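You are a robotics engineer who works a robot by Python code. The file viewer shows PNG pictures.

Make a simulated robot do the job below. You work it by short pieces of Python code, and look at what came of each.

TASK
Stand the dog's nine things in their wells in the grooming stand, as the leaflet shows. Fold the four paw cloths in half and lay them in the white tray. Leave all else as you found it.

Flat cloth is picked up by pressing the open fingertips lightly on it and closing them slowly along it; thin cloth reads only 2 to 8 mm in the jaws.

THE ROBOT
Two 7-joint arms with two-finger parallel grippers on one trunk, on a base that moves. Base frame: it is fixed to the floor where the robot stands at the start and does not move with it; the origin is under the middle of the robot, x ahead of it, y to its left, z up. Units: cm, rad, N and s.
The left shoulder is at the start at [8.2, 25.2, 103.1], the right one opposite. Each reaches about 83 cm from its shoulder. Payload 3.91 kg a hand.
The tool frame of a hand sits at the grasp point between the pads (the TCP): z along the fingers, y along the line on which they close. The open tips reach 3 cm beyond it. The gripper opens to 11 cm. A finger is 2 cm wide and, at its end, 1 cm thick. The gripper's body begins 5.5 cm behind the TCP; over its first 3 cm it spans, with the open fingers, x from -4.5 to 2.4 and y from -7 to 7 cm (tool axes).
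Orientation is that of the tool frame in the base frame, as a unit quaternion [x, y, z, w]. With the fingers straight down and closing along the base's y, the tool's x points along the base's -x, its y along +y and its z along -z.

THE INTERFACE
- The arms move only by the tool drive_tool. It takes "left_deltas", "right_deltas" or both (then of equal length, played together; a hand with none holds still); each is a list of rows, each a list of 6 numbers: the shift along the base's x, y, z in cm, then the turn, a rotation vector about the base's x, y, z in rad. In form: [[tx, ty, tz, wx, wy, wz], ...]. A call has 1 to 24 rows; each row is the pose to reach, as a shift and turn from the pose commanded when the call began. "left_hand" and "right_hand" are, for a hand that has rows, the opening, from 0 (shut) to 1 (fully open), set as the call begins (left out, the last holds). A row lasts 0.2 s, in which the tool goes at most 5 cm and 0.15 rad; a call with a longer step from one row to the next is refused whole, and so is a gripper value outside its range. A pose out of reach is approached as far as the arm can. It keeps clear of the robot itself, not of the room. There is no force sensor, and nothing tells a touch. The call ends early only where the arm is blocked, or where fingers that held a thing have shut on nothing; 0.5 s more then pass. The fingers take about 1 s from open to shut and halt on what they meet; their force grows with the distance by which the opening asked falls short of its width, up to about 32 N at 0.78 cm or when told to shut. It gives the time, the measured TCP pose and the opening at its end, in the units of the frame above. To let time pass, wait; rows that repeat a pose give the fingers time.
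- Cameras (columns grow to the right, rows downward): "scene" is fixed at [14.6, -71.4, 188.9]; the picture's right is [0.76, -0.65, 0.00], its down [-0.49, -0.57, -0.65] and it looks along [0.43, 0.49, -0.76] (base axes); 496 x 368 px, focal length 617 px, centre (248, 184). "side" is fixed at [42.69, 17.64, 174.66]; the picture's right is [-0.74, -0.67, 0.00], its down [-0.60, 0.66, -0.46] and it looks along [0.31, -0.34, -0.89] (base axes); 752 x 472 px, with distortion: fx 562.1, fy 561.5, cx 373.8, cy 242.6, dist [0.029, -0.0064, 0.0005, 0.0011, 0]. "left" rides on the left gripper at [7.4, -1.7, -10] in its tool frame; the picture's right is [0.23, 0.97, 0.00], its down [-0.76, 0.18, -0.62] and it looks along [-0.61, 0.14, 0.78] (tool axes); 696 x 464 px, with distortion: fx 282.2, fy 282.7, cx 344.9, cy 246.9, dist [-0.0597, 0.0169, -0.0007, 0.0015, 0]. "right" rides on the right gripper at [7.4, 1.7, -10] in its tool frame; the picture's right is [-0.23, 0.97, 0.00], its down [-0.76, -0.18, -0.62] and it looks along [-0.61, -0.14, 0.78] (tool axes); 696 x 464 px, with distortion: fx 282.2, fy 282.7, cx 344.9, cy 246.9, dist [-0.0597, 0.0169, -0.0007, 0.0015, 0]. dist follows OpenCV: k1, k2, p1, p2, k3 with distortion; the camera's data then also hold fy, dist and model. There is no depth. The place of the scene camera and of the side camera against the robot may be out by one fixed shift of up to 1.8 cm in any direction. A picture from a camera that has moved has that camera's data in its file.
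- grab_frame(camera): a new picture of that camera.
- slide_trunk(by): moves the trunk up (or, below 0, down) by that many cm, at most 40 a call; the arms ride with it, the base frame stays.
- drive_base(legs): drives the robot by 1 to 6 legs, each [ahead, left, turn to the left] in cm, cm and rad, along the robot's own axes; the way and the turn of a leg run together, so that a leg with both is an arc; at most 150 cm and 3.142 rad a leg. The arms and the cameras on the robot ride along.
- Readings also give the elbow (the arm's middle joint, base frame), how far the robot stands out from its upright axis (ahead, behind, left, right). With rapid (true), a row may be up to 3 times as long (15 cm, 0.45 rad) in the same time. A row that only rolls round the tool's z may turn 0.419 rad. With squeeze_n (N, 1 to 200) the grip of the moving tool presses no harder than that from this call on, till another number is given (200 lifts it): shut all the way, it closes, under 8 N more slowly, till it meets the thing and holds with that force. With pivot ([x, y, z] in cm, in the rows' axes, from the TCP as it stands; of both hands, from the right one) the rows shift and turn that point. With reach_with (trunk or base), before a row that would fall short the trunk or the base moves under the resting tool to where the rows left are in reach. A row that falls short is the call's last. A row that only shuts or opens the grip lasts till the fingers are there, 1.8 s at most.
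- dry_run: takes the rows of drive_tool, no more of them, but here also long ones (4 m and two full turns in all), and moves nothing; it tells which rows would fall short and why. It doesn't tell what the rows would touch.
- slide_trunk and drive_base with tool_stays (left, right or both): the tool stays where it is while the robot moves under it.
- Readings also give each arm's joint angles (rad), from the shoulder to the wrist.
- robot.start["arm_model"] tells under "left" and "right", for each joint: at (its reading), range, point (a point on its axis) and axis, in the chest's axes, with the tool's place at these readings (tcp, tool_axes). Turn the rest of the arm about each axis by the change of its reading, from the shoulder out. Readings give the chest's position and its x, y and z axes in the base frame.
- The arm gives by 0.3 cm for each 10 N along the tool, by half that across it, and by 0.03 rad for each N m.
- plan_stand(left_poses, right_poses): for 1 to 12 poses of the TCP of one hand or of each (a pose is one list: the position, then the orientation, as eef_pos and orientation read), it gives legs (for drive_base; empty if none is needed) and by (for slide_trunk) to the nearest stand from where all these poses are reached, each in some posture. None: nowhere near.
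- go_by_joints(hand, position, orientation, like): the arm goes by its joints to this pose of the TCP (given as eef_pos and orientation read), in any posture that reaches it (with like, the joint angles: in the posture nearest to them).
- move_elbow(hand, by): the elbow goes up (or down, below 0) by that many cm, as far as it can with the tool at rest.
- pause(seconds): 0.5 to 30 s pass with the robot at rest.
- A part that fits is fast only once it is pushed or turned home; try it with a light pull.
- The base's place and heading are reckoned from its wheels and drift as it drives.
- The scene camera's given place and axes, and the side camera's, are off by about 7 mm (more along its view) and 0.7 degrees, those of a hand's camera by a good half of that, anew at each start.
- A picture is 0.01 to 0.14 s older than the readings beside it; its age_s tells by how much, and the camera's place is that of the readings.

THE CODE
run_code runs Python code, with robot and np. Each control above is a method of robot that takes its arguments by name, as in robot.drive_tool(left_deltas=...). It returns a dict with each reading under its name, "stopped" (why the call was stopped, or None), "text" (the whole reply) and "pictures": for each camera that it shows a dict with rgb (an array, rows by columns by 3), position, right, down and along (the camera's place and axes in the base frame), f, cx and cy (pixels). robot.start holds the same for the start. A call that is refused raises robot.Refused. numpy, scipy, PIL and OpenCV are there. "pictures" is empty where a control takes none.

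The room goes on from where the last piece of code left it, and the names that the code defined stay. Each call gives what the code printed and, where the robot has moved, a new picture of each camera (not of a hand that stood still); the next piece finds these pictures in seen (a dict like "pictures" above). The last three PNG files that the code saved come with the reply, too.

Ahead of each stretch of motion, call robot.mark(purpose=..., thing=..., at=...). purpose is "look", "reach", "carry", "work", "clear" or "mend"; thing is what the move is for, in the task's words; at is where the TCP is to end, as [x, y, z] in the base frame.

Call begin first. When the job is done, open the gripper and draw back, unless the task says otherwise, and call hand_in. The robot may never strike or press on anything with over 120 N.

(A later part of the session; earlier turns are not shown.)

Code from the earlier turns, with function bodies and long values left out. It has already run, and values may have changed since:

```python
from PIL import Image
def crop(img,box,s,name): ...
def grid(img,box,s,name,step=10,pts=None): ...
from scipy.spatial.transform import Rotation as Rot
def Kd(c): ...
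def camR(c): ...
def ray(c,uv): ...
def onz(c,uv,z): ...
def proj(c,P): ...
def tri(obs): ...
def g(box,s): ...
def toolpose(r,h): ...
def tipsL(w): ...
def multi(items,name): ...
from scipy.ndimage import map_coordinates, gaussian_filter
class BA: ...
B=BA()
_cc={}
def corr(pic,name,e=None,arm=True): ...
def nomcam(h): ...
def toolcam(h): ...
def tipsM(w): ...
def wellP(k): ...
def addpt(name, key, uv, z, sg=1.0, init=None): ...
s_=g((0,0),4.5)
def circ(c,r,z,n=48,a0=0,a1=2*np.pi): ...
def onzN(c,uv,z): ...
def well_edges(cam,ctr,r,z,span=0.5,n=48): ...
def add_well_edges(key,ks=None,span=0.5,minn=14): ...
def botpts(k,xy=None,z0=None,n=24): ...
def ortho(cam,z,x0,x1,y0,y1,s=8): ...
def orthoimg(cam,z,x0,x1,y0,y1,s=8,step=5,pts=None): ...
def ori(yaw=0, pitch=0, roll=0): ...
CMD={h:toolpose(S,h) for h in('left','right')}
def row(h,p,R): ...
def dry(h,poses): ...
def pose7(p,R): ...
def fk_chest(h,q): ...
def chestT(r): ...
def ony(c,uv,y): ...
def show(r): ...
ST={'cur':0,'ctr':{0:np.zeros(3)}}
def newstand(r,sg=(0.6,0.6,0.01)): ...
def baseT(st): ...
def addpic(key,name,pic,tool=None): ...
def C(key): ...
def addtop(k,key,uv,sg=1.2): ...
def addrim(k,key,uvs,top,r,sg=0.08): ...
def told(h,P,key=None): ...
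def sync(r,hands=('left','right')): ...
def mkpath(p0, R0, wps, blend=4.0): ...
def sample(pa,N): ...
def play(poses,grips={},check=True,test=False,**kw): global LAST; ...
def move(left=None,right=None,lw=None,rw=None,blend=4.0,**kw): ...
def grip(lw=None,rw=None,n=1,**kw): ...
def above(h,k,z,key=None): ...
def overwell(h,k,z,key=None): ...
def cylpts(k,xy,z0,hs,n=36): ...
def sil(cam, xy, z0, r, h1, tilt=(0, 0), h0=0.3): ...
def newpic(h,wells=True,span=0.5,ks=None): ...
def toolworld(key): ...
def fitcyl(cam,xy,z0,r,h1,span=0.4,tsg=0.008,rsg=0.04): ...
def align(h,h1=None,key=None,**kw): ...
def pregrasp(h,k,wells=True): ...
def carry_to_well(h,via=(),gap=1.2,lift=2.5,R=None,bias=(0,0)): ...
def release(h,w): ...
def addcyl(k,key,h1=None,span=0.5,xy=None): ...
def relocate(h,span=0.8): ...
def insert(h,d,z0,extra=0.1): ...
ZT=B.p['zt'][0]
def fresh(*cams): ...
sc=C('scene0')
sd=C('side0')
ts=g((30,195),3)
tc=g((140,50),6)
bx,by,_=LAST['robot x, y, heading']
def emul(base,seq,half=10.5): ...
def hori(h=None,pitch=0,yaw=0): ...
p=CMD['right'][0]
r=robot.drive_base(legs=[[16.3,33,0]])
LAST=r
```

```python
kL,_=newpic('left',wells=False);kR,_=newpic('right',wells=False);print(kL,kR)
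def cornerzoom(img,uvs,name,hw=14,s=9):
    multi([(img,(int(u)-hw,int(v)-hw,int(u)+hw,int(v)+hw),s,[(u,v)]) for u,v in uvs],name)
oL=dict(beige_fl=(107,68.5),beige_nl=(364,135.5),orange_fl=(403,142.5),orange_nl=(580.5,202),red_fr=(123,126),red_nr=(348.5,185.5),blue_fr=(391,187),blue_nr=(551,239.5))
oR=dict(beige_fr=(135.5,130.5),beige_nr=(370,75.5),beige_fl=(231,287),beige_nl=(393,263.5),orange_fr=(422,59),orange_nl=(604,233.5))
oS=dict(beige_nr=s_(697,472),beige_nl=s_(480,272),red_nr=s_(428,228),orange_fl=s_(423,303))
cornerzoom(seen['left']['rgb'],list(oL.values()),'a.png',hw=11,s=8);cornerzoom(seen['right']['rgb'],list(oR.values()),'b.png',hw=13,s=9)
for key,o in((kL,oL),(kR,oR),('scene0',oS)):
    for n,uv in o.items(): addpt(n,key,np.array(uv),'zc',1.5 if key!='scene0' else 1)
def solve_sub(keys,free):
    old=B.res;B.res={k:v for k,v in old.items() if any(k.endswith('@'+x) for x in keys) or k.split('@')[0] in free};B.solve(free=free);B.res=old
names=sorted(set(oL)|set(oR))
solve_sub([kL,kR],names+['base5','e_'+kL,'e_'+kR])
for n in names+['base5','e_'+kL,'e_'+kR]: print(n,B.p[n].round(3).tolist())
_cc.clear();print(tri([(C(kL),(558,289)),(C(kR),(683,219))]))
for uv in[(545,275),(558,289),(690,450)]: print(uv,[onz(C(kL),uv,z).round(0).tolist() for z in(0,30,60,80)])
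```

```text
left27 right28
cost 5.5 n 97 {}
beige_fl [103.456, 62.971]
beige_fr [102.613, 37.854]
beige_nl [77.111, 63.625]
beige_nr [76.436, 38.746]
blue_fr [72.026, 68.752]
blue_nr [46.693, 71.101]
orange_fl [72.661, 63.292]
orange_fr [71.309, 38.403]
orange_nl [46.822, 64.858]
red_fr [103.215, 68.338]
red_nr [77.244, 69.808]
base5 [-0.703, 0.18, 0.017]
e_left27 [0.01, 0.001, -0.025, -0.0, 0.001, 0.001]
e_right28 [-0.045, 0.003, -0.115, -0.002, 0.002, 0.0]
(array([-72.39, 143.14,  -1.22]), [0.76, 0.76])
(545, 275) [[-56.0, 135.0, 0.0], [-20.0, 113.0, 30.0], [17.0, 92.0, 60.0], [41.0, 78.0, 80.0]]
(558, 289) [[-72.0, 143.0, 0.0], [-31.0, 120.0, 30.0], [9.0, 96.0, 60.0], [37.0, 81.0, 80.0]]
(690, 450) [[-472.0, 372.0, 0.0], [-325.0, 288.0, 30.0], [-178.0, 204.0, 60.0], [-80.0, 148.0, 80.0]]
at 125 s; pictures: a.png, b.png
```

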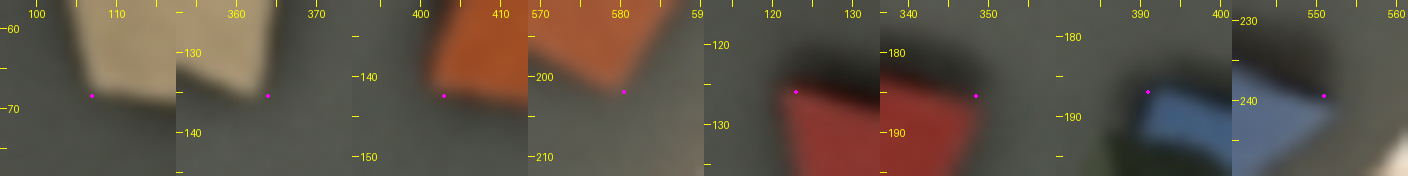

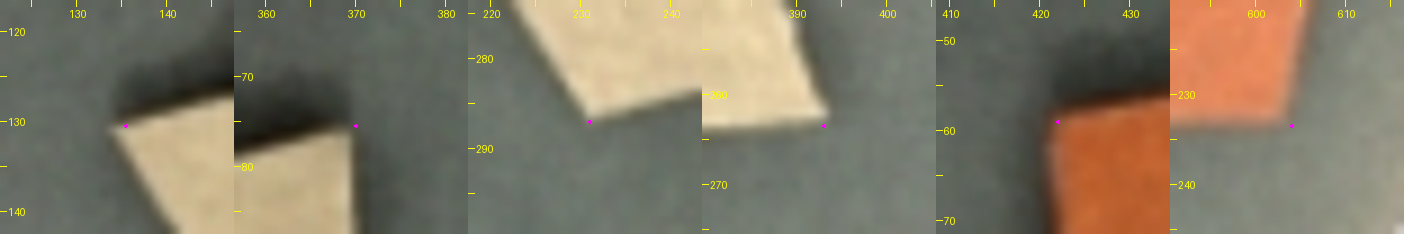

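```python
def toldR(R):
    Rb,_=baseT(ST['cur']);return Rot.from_matrix(Rb.T)*R
def pinch_pts(nr,nl,inx=3.0,iny=2.2):
    nr=np.array(nr[:2]);nl=np.array(nl[:2]);e=(nl-nr)/np.linalg.norm(nl-nr);n=np.array([e[1],-e[0]]);yaw=np.degrees(np.arctan2(n[1],n[0]))
    return nr+inx*n+iny*e,nl+inx*n-iny*e,yaw
pr,pl,yw=pinch_pts(B.p['beige_nr'],B.p['beige_nl']);print(pr,pl,yw)
orthoimg(C(kR),81.2,70,108,34,70,22,pts=[pr,pl,pr-[1.8,0],pl-[1.8,0]]).save('a.png')
GR=told('right',np.r_[pr,84.15],kR);GL=told('left',np.r_[pl,84.15],kL);Rp=toldR(hori(yaw=yw))
robot.mark(purpose='reach',thing='beige paw cloth',at=GR.tolist())
r=move(right=[(GR+[0,0,8],Rp),(GR+[0,0,1.5],None,3),(GR,None,0.7)],left=[(GL+[0,0,8],Rp),(GL+[0,0,1.5],None,3),(GL,None,0.7)],rw=3.6,blend=1.5)
```

```text
[79.49 40.86] [80.05 61.34] -1.5544969197112526
left t 127.5 at [81.05 60.3  84.17] err [ 0.01 -0.12  0.02] [-0.08  0.08  0.24] w 3.64 q [1.927, 0.698, -1.688, 1.761, -1.702, 1.396, -0.51]
right t 127.5 at [80.19 39.61 84.31] err [-0.06 -0.16 -0.01] [ 0.24 -0.09  0.08] w 3.62 q [1.85, 0.246, -1.583, 1.534, 1.375, -1.496, -0.251]
at 127 s; pictures: scene, right, left, side, a.png
```

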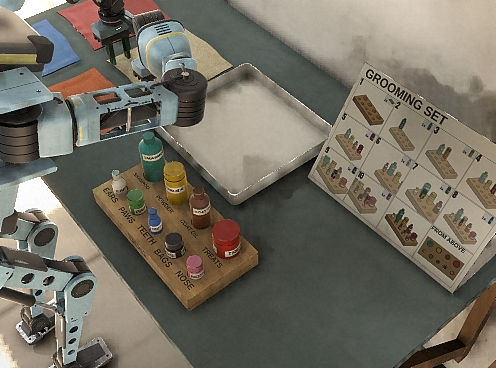

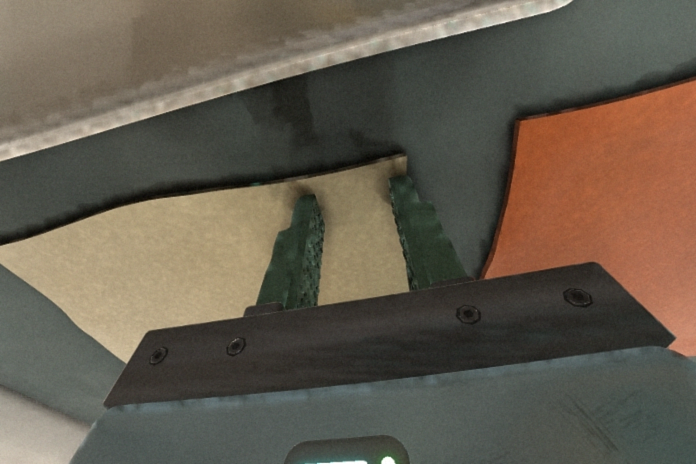

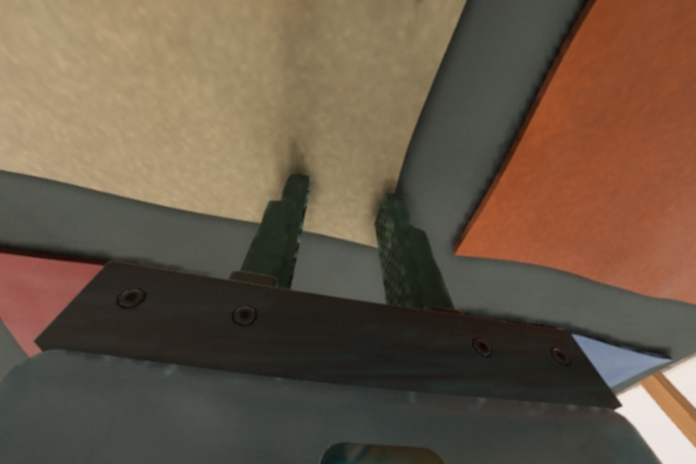

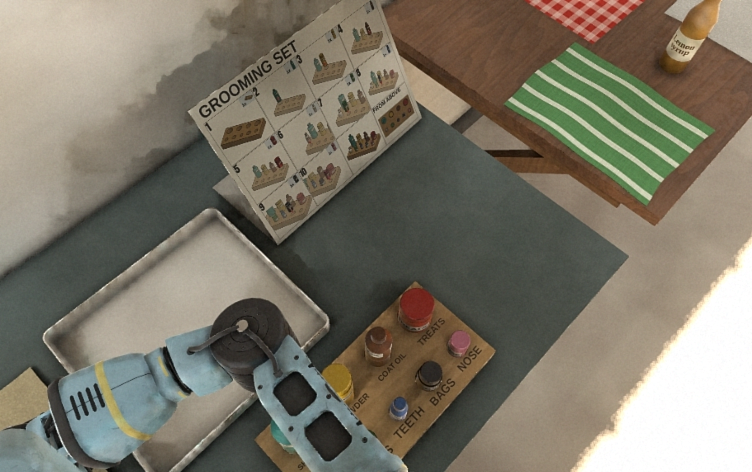

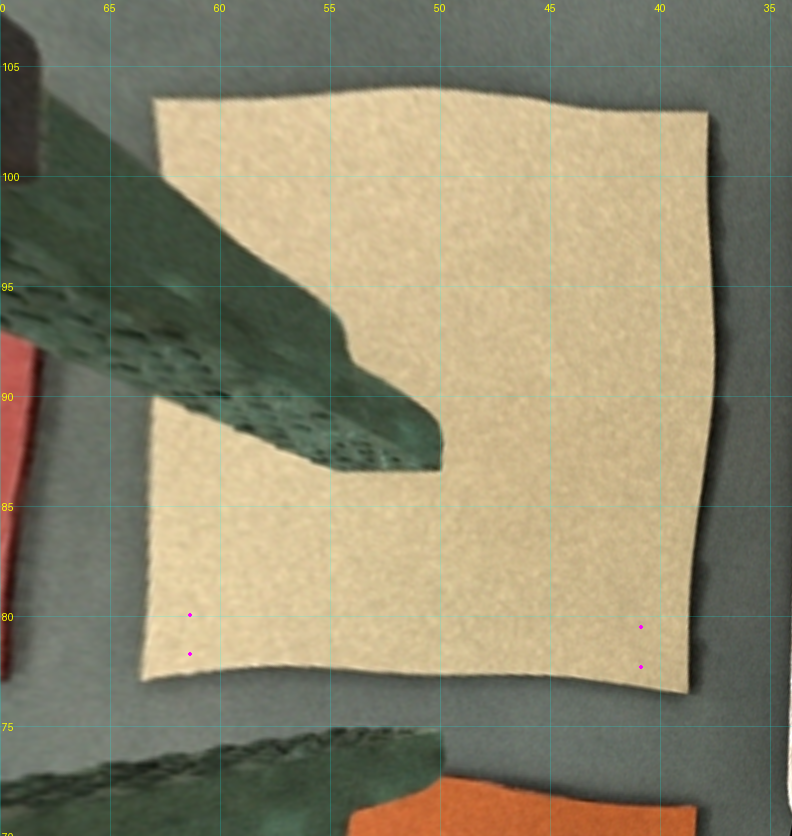

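```python
def nudge(dl,dr,n=1):
    return play({h:[(CMD[h][0]+np.array(d)*(i+1)/n,CMD[h][1]) for i in range(n)] for h,d in(('left',dl),('right',dr)) if d is not None},check=False)
r=nudge([0,0,-0.3],[0,0,-0.35])
```

```text
left t 128.1 at [81.02 60.27 83.97] err [-0.02 -0.15  0.12] [-0.08  0.08  0.24] w 3.64 q [1.923, 0.696, -1.689, 1.759, -1.707, 1.393, -0.51]
right t 128.1 at [80.2  39.64 84.12] err [-0.05 -0.13  0.15] [ 0.32 -0.17  0.08] w 3.62 q [1.847, 0.246, -1.585, 1.532, 1.37, -1.492, -0.253]
at 128 s; pictures: scene, side
```

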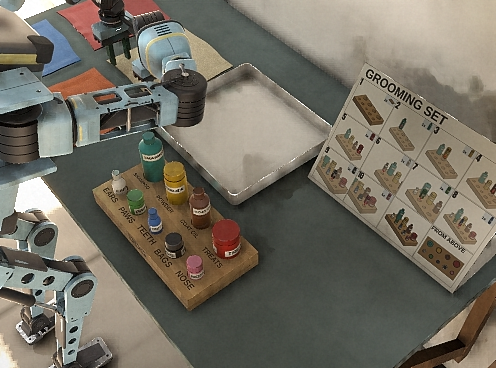

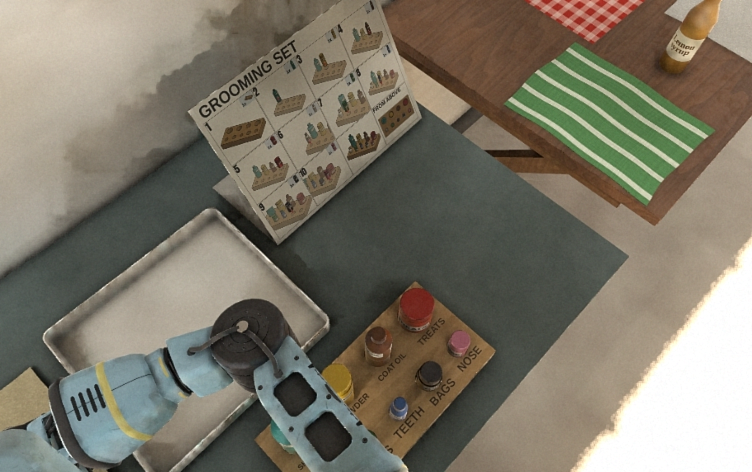

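```python
robot.mark(purpose='work',thing='beige paw cloth',at=CMD['right'][0].tolist())
r=grip(lw=0,rw=0,squeeze_n=7)
fresh('left','right')
multi([(seen['right']['rgb'],(220,110,480,310),3,None),(seen['left']['rgb'],(220,110,480,310),3,None)],'a.png')
```

```text
left t 130.8 at [80.97 60.27 83.94] err [-0.07 -0.15  0.09] [ 0.08  0.08 -0.24] w 0.0 q [1.923, 0.696, -1.689, 1.763, -1.71, 1.393, -0.513]
right t 130.8 at [80.16 39.63 84.1 ] err [-0.09 -0.14  0.13] [-0.   -0.16  0.08] w 0.0 q [1.847, 0.244, -1.587, 1.532, 1.368, -1.497, -0.25]
at 131 s; pictures: scene, right, left, side, a.png
```

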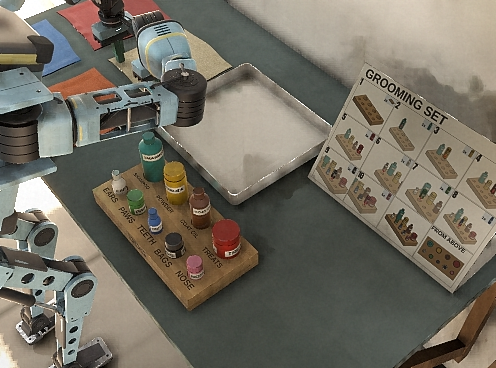

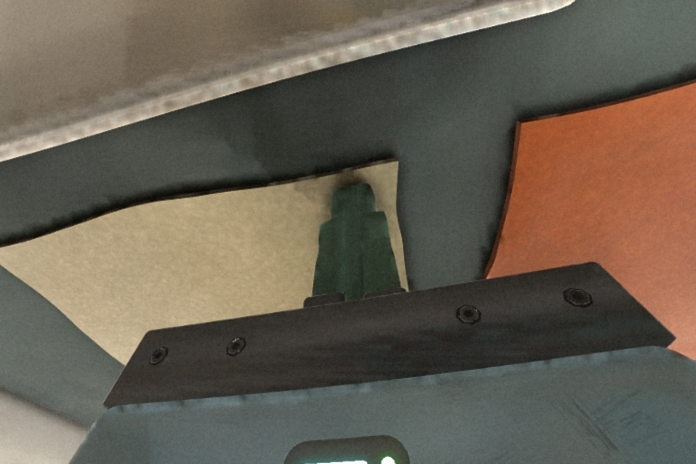

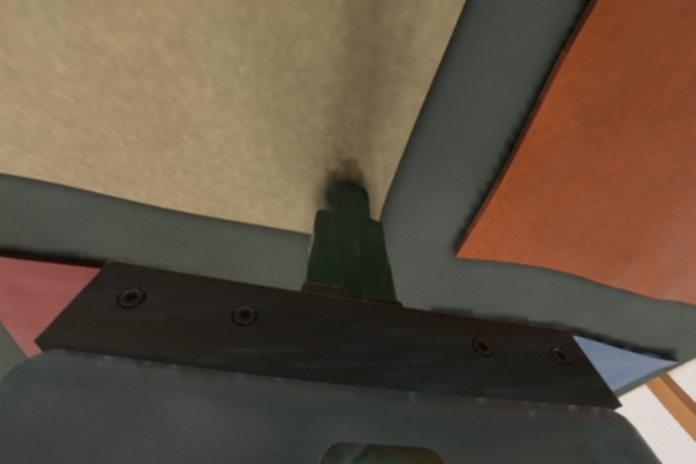

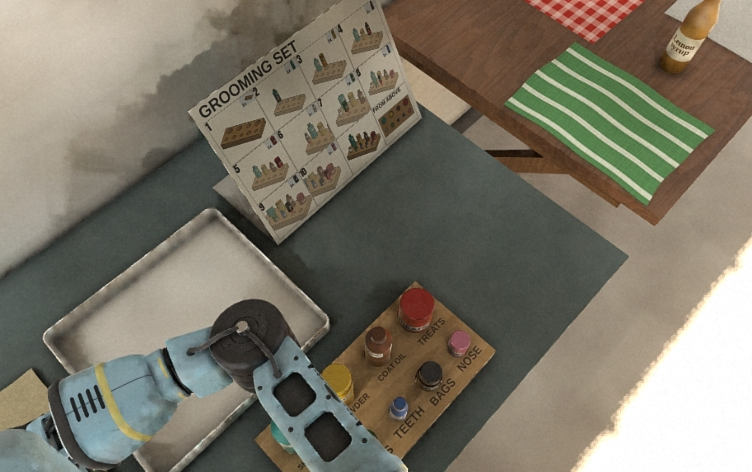

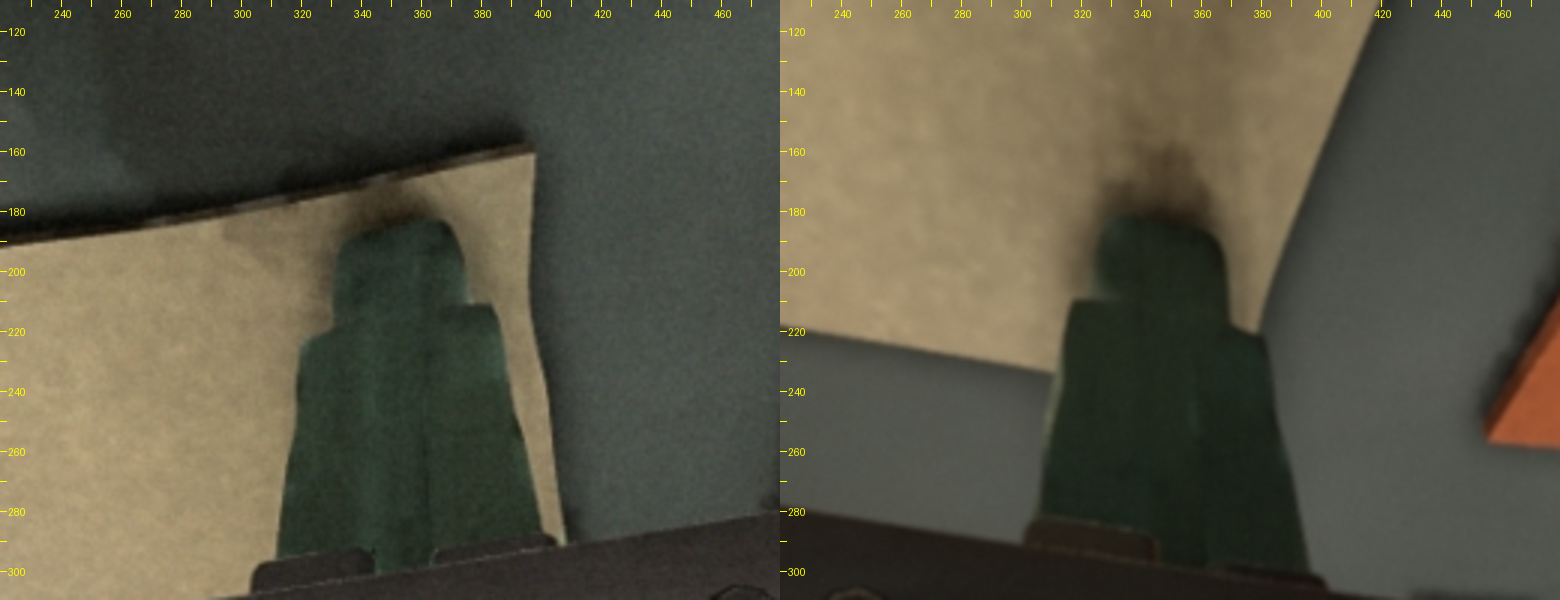

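```python
kL2,_=newpic('left',wells=False);kR2,_=newpic('right',wells=False)
_cc.clear()
for key in(kL2,kR2): print(toolworld(key)[0])
names=['orange_fl','orange_fr','blue_nr','beige_nr','beige_nl']
for key in(kL2,kR2): print({n:proj(C(key),np.r_[B.p[n],B.p['zc']])[0].round(1).tolist() for n in names})
im=Image.new('RGB',(1600,1000))
im.paste(orthoimg(C(kR2),81.22,55,105,32,52,20).rotate(0),(0,0));im.paste(orthoimg(C(kR),81.22,55,105,32,52,20),(400,0))
im.paste(orthoimg(C(kL2),81.22,55,105,52,72,20),(800,0));im.paste(orthoimg(C(kL),81.22,55,105,52,72,20),(1200,0));im.save('a.png')
multi([(seen['right']['rgb'],(490,90,560,160),10,None),(seen['left']['rgb'],(430,210,500,280),10,None)],'b.png')
```

```text
[79.97 61.19 83.96]
[79.45 40.72 84.05]
{'orange_fl': [458.2, 256.7], 'orange_fr': [875403.3, -1246478.6], 'blue_nr': [679.7, 361.3], 'beige_nr': [1455580.9, -3514189.7], 'beige_nl': [385.0, 249.8]}
{'orange_fl': [474.1, 384.6], 'orange_fr': [523.7, 120.7], 'blue_nr': [732.7, 388.3], 'beige_nr': [409.0, 154.7], 'beige_nl': [429.0, 391.6]}
at 131 s; pictures: a.png, b.png
```

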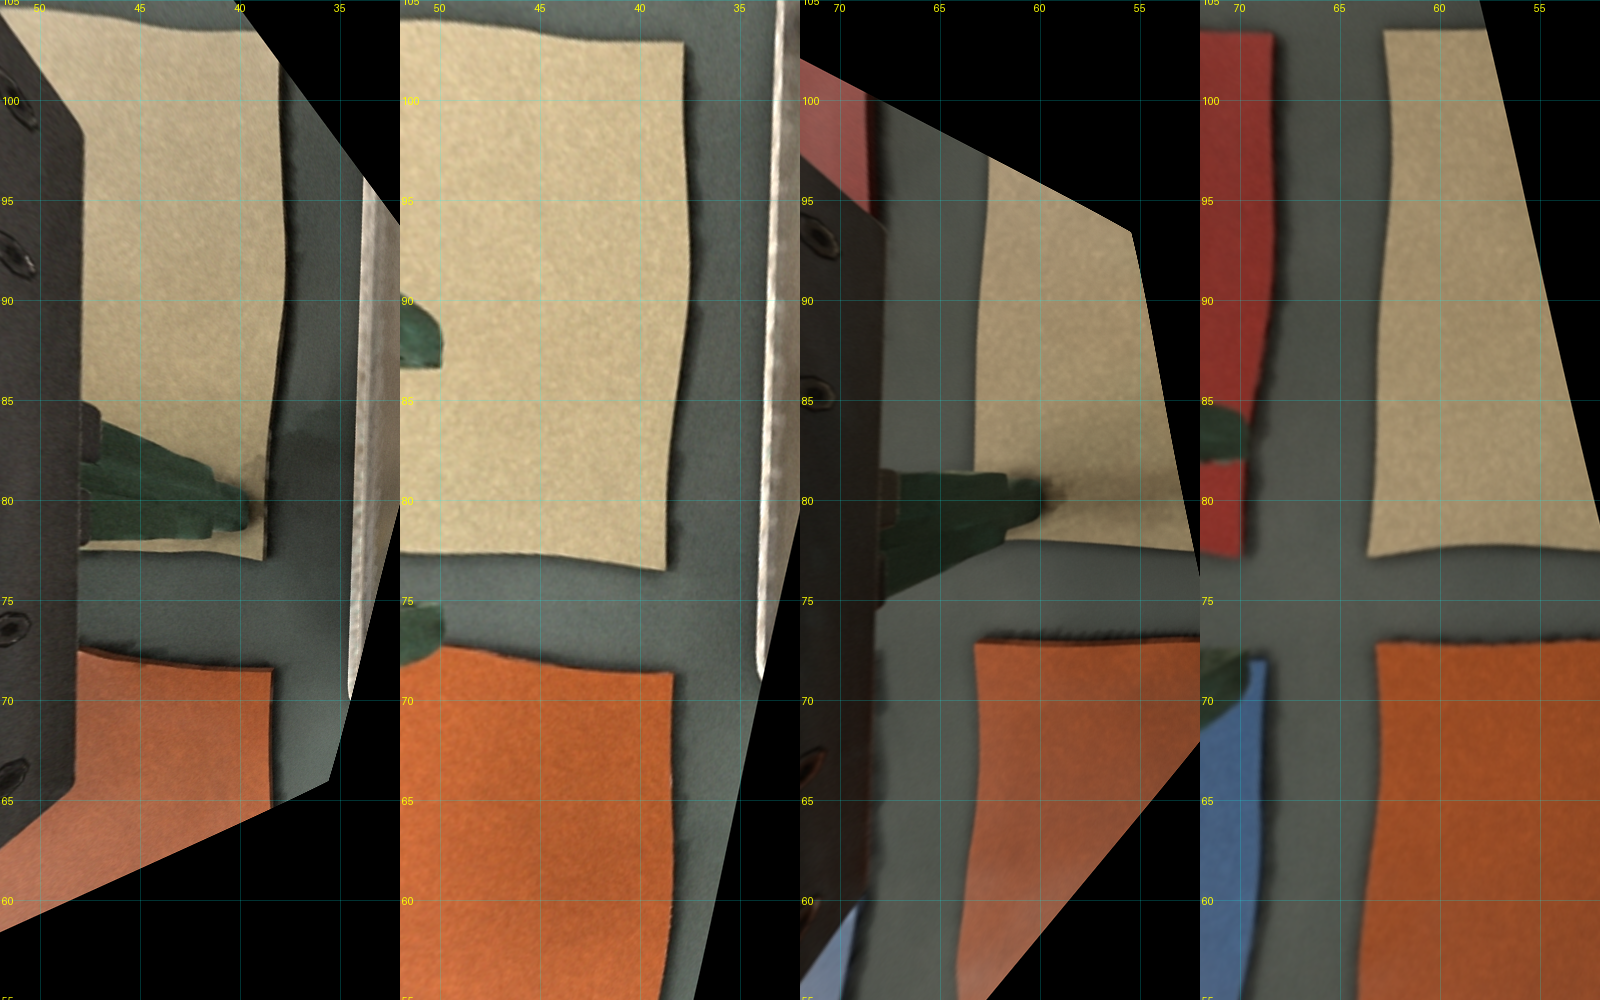

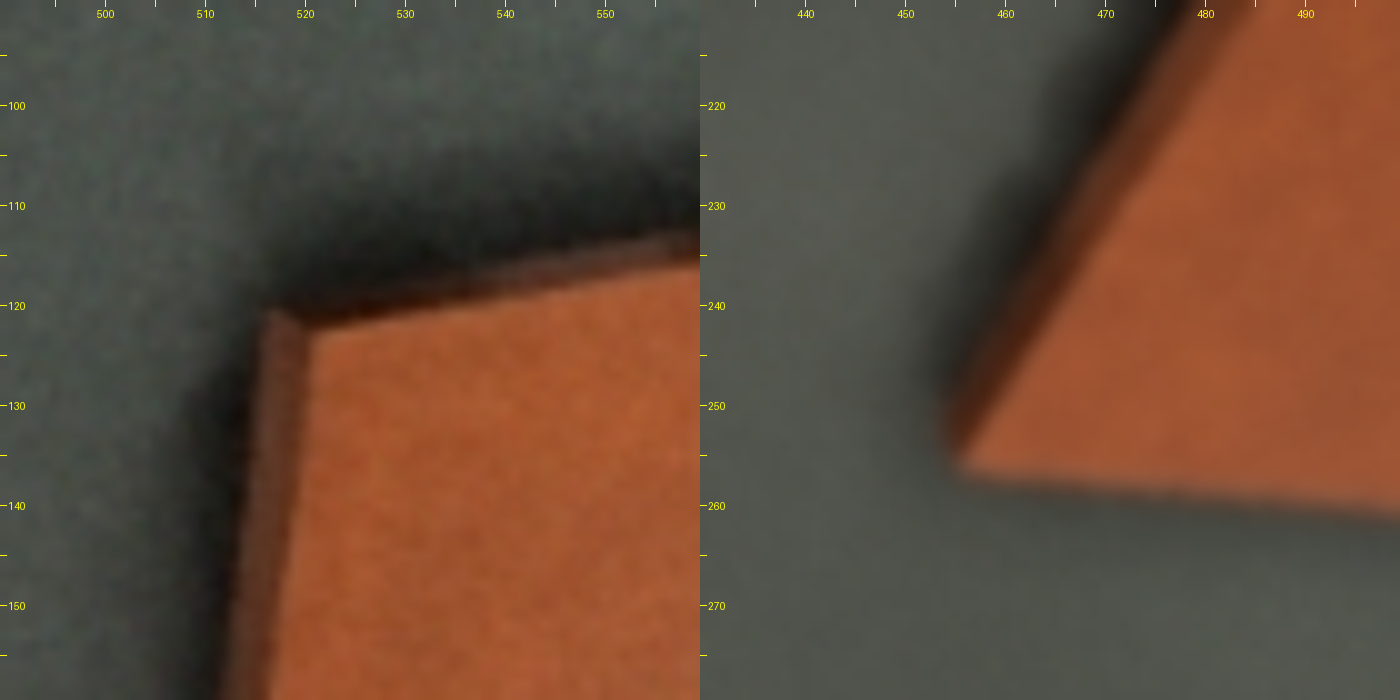

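```python
def edge_prof(cam,z,axis,a0,a1,b0,b1,s=30):
    if axis=='x': im=ortho(cam,z,a0,a1,b0,b1,s).astype(float);A=np.arange(a1,a0,-1/s);Bv=np.arange(b1,b0,-1/s)
    else: im=ortho(cam,z,b0,b1,a0,a1,s).astype(float).transpose(1,0,2);A=np.arange(a1,a0,-1/s);Bv=np.arange(b1,b0,-1/s)
    g_=np.abs(np.gradient(gaussian_filter(im[...,0],(2,2)),axis=1));g_=np.maximum(g_-0.6*g_.max(1,keepdims=True),0)
    return A,(g_*Bv).sum(1)/g_.sum(1)
from PIL import ImageDraw
cur=[edge_prof(C(kR),81.22,'x',77,102,36.5,40),edge_prof(C(kR),81.22,'y',39.5,63,102,105),edge_prof(C(kR),81.22,'y',39.5,63,75.5,79),edge_prof(C(kL2),81.22,'x',47.5,72,62,66),edge_prof(C(kR2),81.22,'x',78,98,36.5,39.4)]
im=Image.new('RGB',(1400,1250),'white');d=ImageDraw.Draw(im)
for i,(A,Bv) in enumerate(cur):
    sl=np.gradient(gaussian_filter(Bv,6),A);d.line([((a_-A.min())*50+20,125+250*i-s_2*600) for a_,s_2 in zip(A,sl)],fill='black')
    for a_ in range(int(A.min())+1,int(A.max())+1): d.text(((a_-A.min())*50+20,230+250*i),str(a_),fill='red')
im.save('a.png')
o=ortho(C(kR),81.22,44,74,36,68,25).astype(float)[...,0];o=gaussian_filter(o,5)-gaussian_filter(o,40)
o2=ortho(C(kL),81.22,75,105,66,98,25).astype(float)[...,0];o2=gaussian_filter(o2,5)-gaussian_filter(o2,40)
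Image.fromarray(np.clip(128+np.c_[o,o2]*14,0,255).astype('u1')).save('b.png')
```

```text
code69:6: RuntimeWarning: invalid value encountered in divide
  return A,(g_*Bv).sum(1)/g_.sum(1)
at 131 s; pictures: a.png, b.png
```

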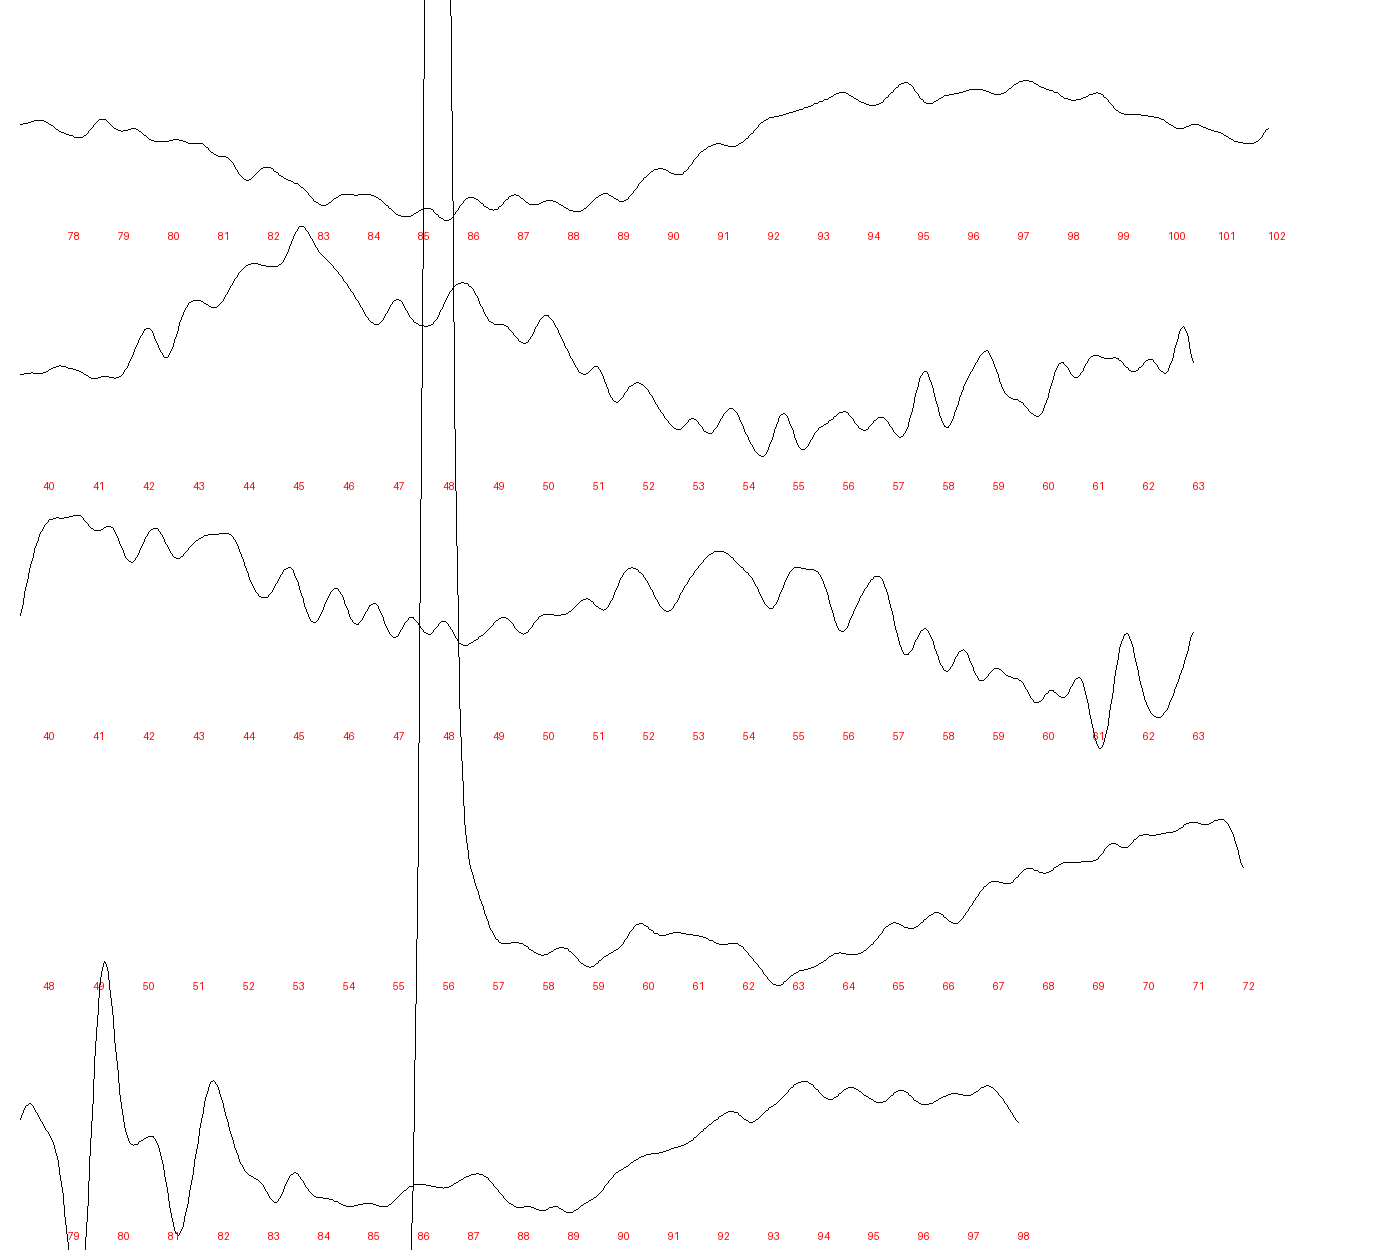

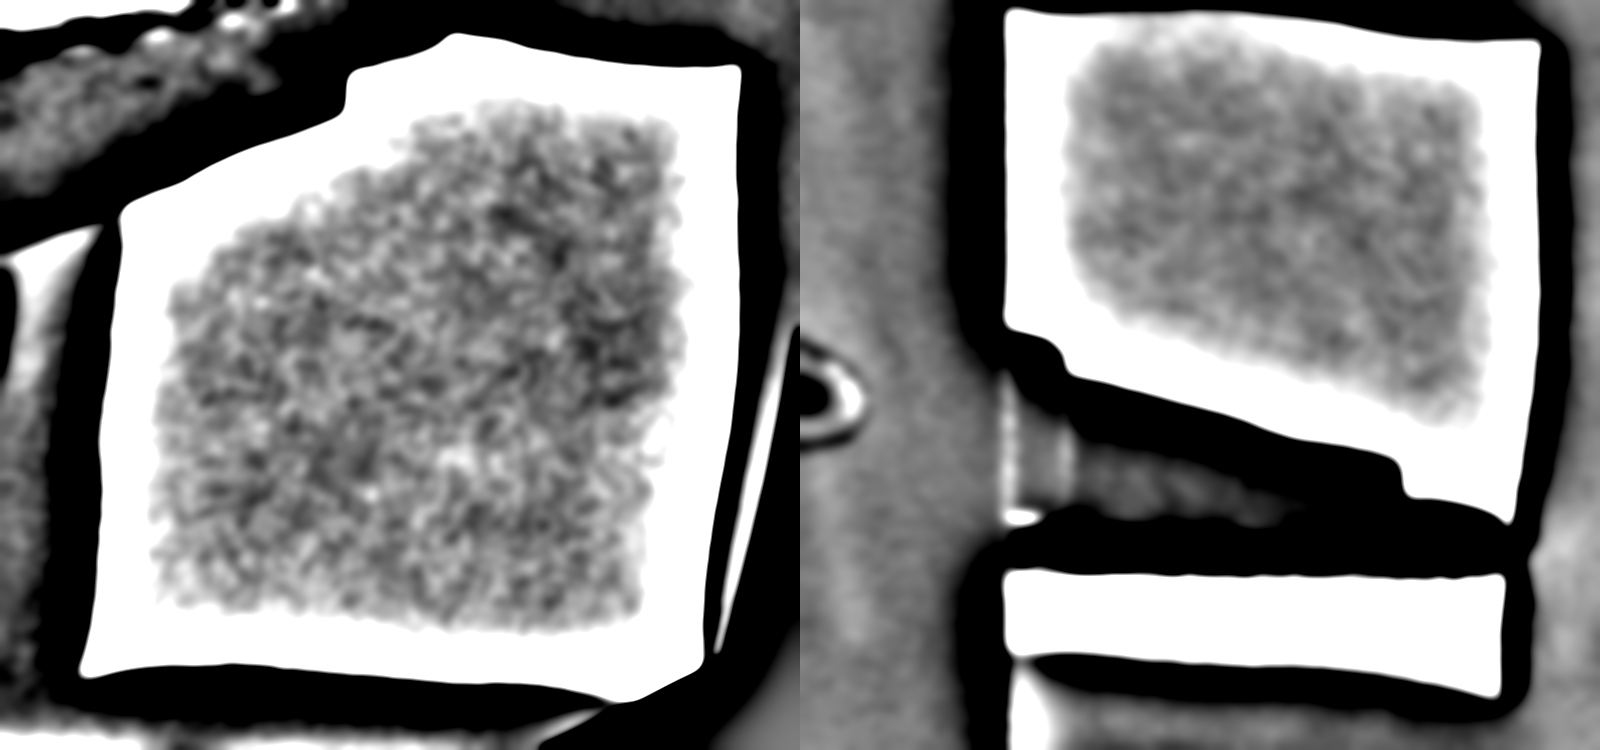

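```python
zL=CMD['left'][0][2];zR=CMD['right'][0][2]
GR=told('right',[90.35,41.0,84]);GL=told('left',[90.85,60.0,84]);GR[2]=zR-0.12;GL[2]=zL-0.15
robot.mark(purpose='mend',thing='beige paw cloth',at=GR.tolist())
pR=CMD['right'][0];pL=CMD['left'][0]
r=move(right=[(pR+[0,0,2.5],None,2),(GR+[0,0,2.8],None,2.5),(GR+[0,0,1],None,1.2),(GR,None,0.6)],left=[(pL+[0,0,2.5],None,2),(GL+[0,0,2.8],None,2.5),(GL+[0,0,1],None,1.2),(GL,None,0.6)],blend=[1.5,1.2,0.3],test=True)
r=move(right=[(pR+[0,0,1.5],None,2)],left=[(pL+[0,0,1.5],None,2)])
r=move(right=[(GR+[0,0,2.2],None,2.5),(GR+[0,0,1],None,1.2),(GR,None,0.6)],left=[(GL+[0,0,2.2],None,2.5),(GL+[0,0,1],None,1.2),(GL,None,0.6)],blend=[1.2,0.3],lw=8,rw=8,squeeze_n=30)
```

```text
10 rows: every row is in reach
left t 131.6 at [80.92 60.3  85.34] err [-0.12 -0.12 -0.01] [ 0.    0.   -0.24] w 0.0 q [1.943, 0.705, -1.676, 1.778, -1.691, 1.417, -0.511]
right t 131.6 at [80.15 39.66 85.5 ] err [-0.1  -0.11  0.03] [-0.   -0.16 -0.  ] w 0.0 q [1.866, 0.246, -1.569, 1.545, 1.386, -1.52, -0.244]
left t 133.6 at [91.74 58.72 83.93] err [-0.09 -0.18  0.23] [ 0.    0.   -0.24] w 8.01 q [1.913, 0.442, -1.637, 1.204, -1.644, 1.408, -0.824]
right t 133.6 at [90.98 39.58 84.3 ] err [-0.08 -0.15  0.45] [ 0.07 -0.41  0.08] w 8.03 q [1.871, 0.037, -1.55, 0.925, 1.412, -1.468, -0.654]
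at 134 s; pictures: scene, right, left, side
```

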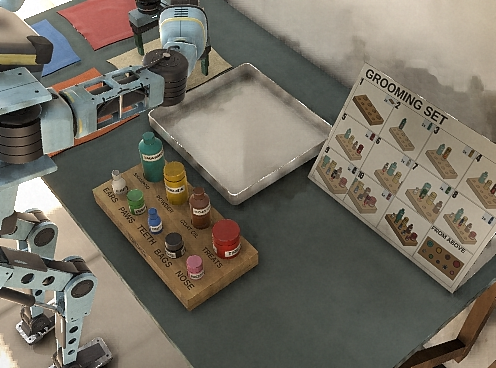

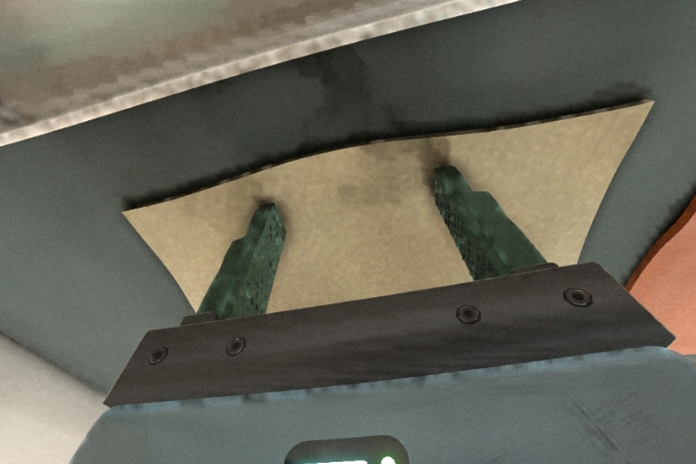

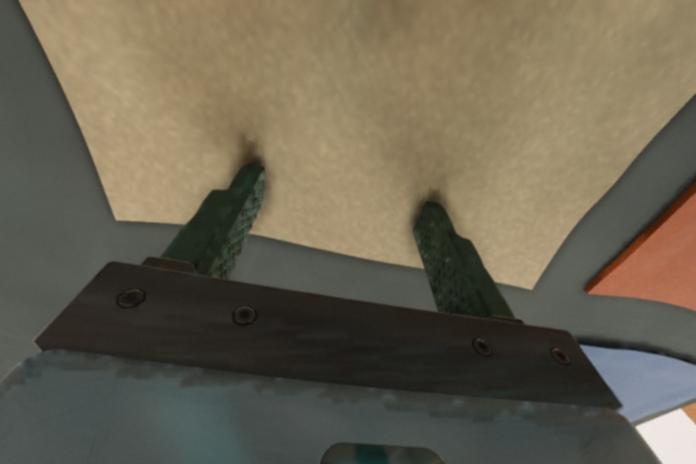

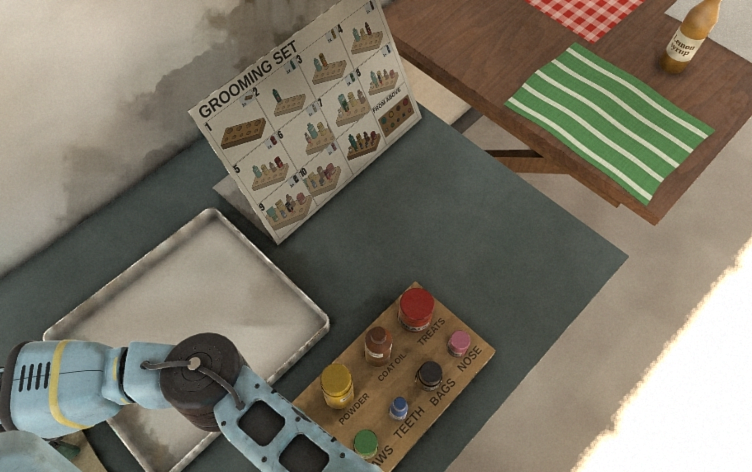

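```python
def tcpc(h,uvs,z=None):
    key,_=newpic(h,wells=False);_cc.clear();p,_r=toolworld(key);z=p[2]-2.9 if z is None else z
    Q=np.array([onz(C(key),uv,z) for uv in uvs]);print(h,'tcp',p,'pts',Q[:,:2].round(2).tolist(),'mid-tcp',Q.mean(0)[:2]-p[:2],'len',np.linalg.norm(Q[0]-Q[1]).round(2));return key
tcpc('right',[(122.5,212),(654.5,100.5)]);tcpc('left',[(115,220),(532.5,289)])
```

```text
right tcp [90.27 40.85 84.25] pts [[103.08, 38.15], [76.68, 39.02]] mid-tcp [-0.39 -2.27] len 26.42
left tcp [90.77 59.82 83.95] pts [[103.2, 63.25], [76.96, 63.76]] mid-tcp [-0.69  3.69] len 26.25
at 134 s; pictures: none, as the robot has not moved
```

```python
robot.mark(purpose='work',thing='beige paw cloth',at=CMD['right'][0].tolist())
r=play({'left':[CMD['left']],'right':[(CMD['right'][0]+[0,0,0.2],CMD['right'][1])]},check=False)
r=grip(lw=0,rw=0,squeeze_n=7.5)
```

```text
left t 134.2 at [91.74 58.73 83.92] err [-0.09 -0.17  0.22] [-0.08 -0.08 -0.24] w 8.01 q [1.913, 0.443, -1.637, 1.21, -1.646, 1.407, -0.82]
right t 134.2 at [90.97 39.59 84.35] err [-0.09 -0.14  0.3 ] [ 0.08 -0.24  0.08] w 8.03 q [1.871, 0.038, -1.548, 0.929, 1.412, -1.471, -0.653]
left t 140.3 at [91.69 58.71 83.92] err [-0.14 -0.19  0.22] [-0.08 -0.08 -0.24] w 1.04 q [1.911, 0.445, -1.635, 1.213, -1.648, 1.407, -0.82]
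right t 140.3 at [90.97 39.63 84.33] err [-0.09 -0.1   0.28] [ 0.4  -0.25  0.24] w 1.13 q [1.866, 0.037, -1.538, 0.925, 1.408, -1.473, -0.658]
at 140 s; pictures: scene, right, left, side
```

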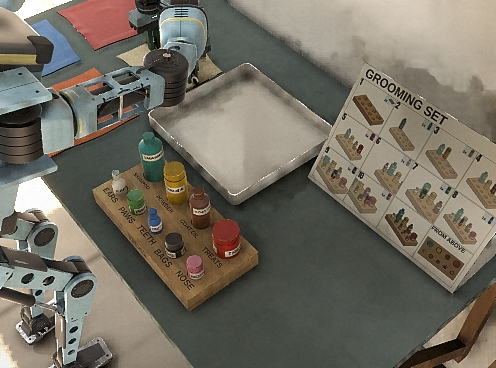

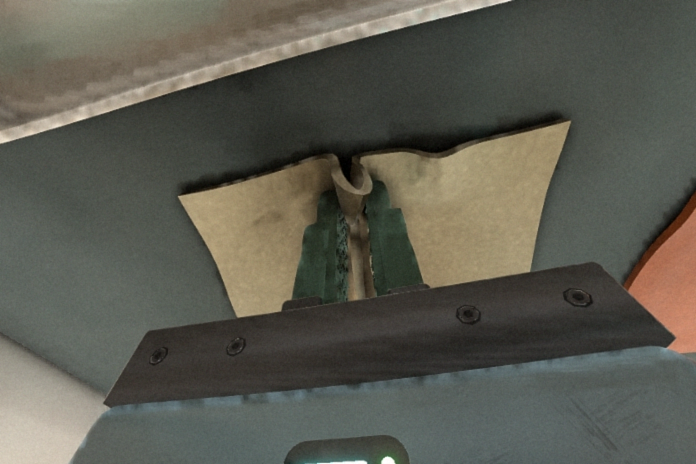

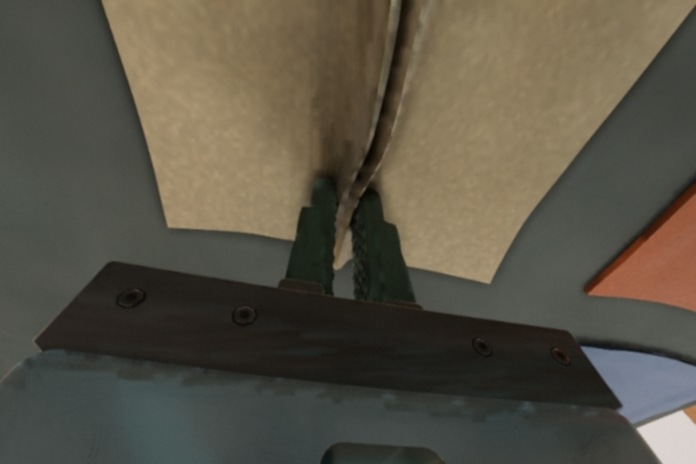

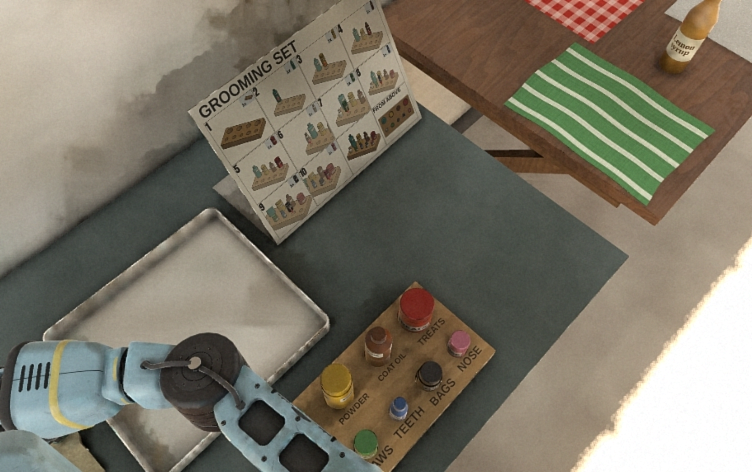

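```python
tcpc('right',[(178,196),(571,121)]);tcpc('left',[(167,227),(491,283)])
multi([(seen['right']['rgb'],(270,120,470,310),4,None),(seen['left']['rgb'],(270,100,470,310),4,None)],'a.png')
```

```text
right tcp [90.26 40.9  84.28] pts [[99.29, 38.15], [79.97, 39.12]] mid-tcp [-0.63 -2.27] len 19.35
left tcp [90.72 59.81 83.94] pts [[100.29, 63.15], [80.13, 63.69]] mid-tcp [-0.51  3.61] len 20.16
at 140 s; pictures: a.png
```

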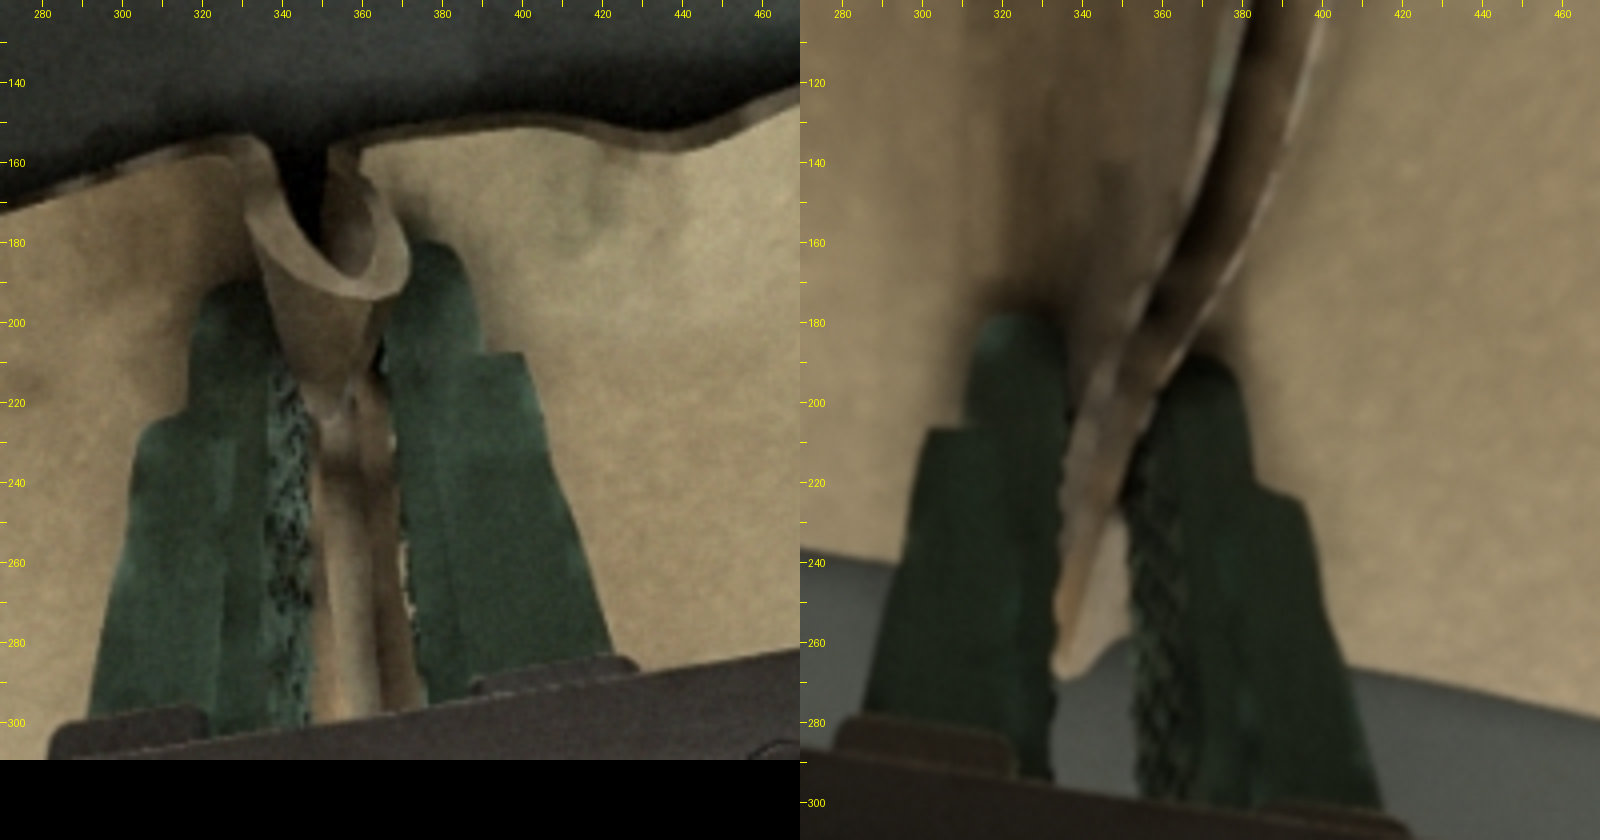

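```python
def both(dwps,blend=4.0,**kw):
    # dwps: (shift from now, Rot or None, speed) for both hands alike
    w={h:[(CMD[h][0]+np.array(d[0],float),)+tuple(d[1:]) for d in dwps] for h in('left','right')}
    return move(left=w['left'],right=w['right'],blend=blend,**kw)
robot.mark(purpose='carry',thing='beige paw cloth',at=[95,8,86])
r=both([((0,0,1),None,0.5),((0,0,15.5),None,2.2)],squeeze_n=18,blend=0.3)
```

```text
left t 142.9 at [91.75 58.72 99.19] err [-0.08 -0.18 -0.01] [-0.   -0.16 -0.24] w 0.74 q [2.152, 0.463, -1.567, 1.25, -1.503, 1.642, -0.81]
right t 142.9 at [90.96 39.66 99.59] err [-0.1  -0.07  0.04] [ 0.32 -0.01  0.41] w 0.7 q [2.103, 0.049, -1.45, 0.963, 1.543, -1.696, -0.637]
at 143 s; pictures: scene, right, left, side
```

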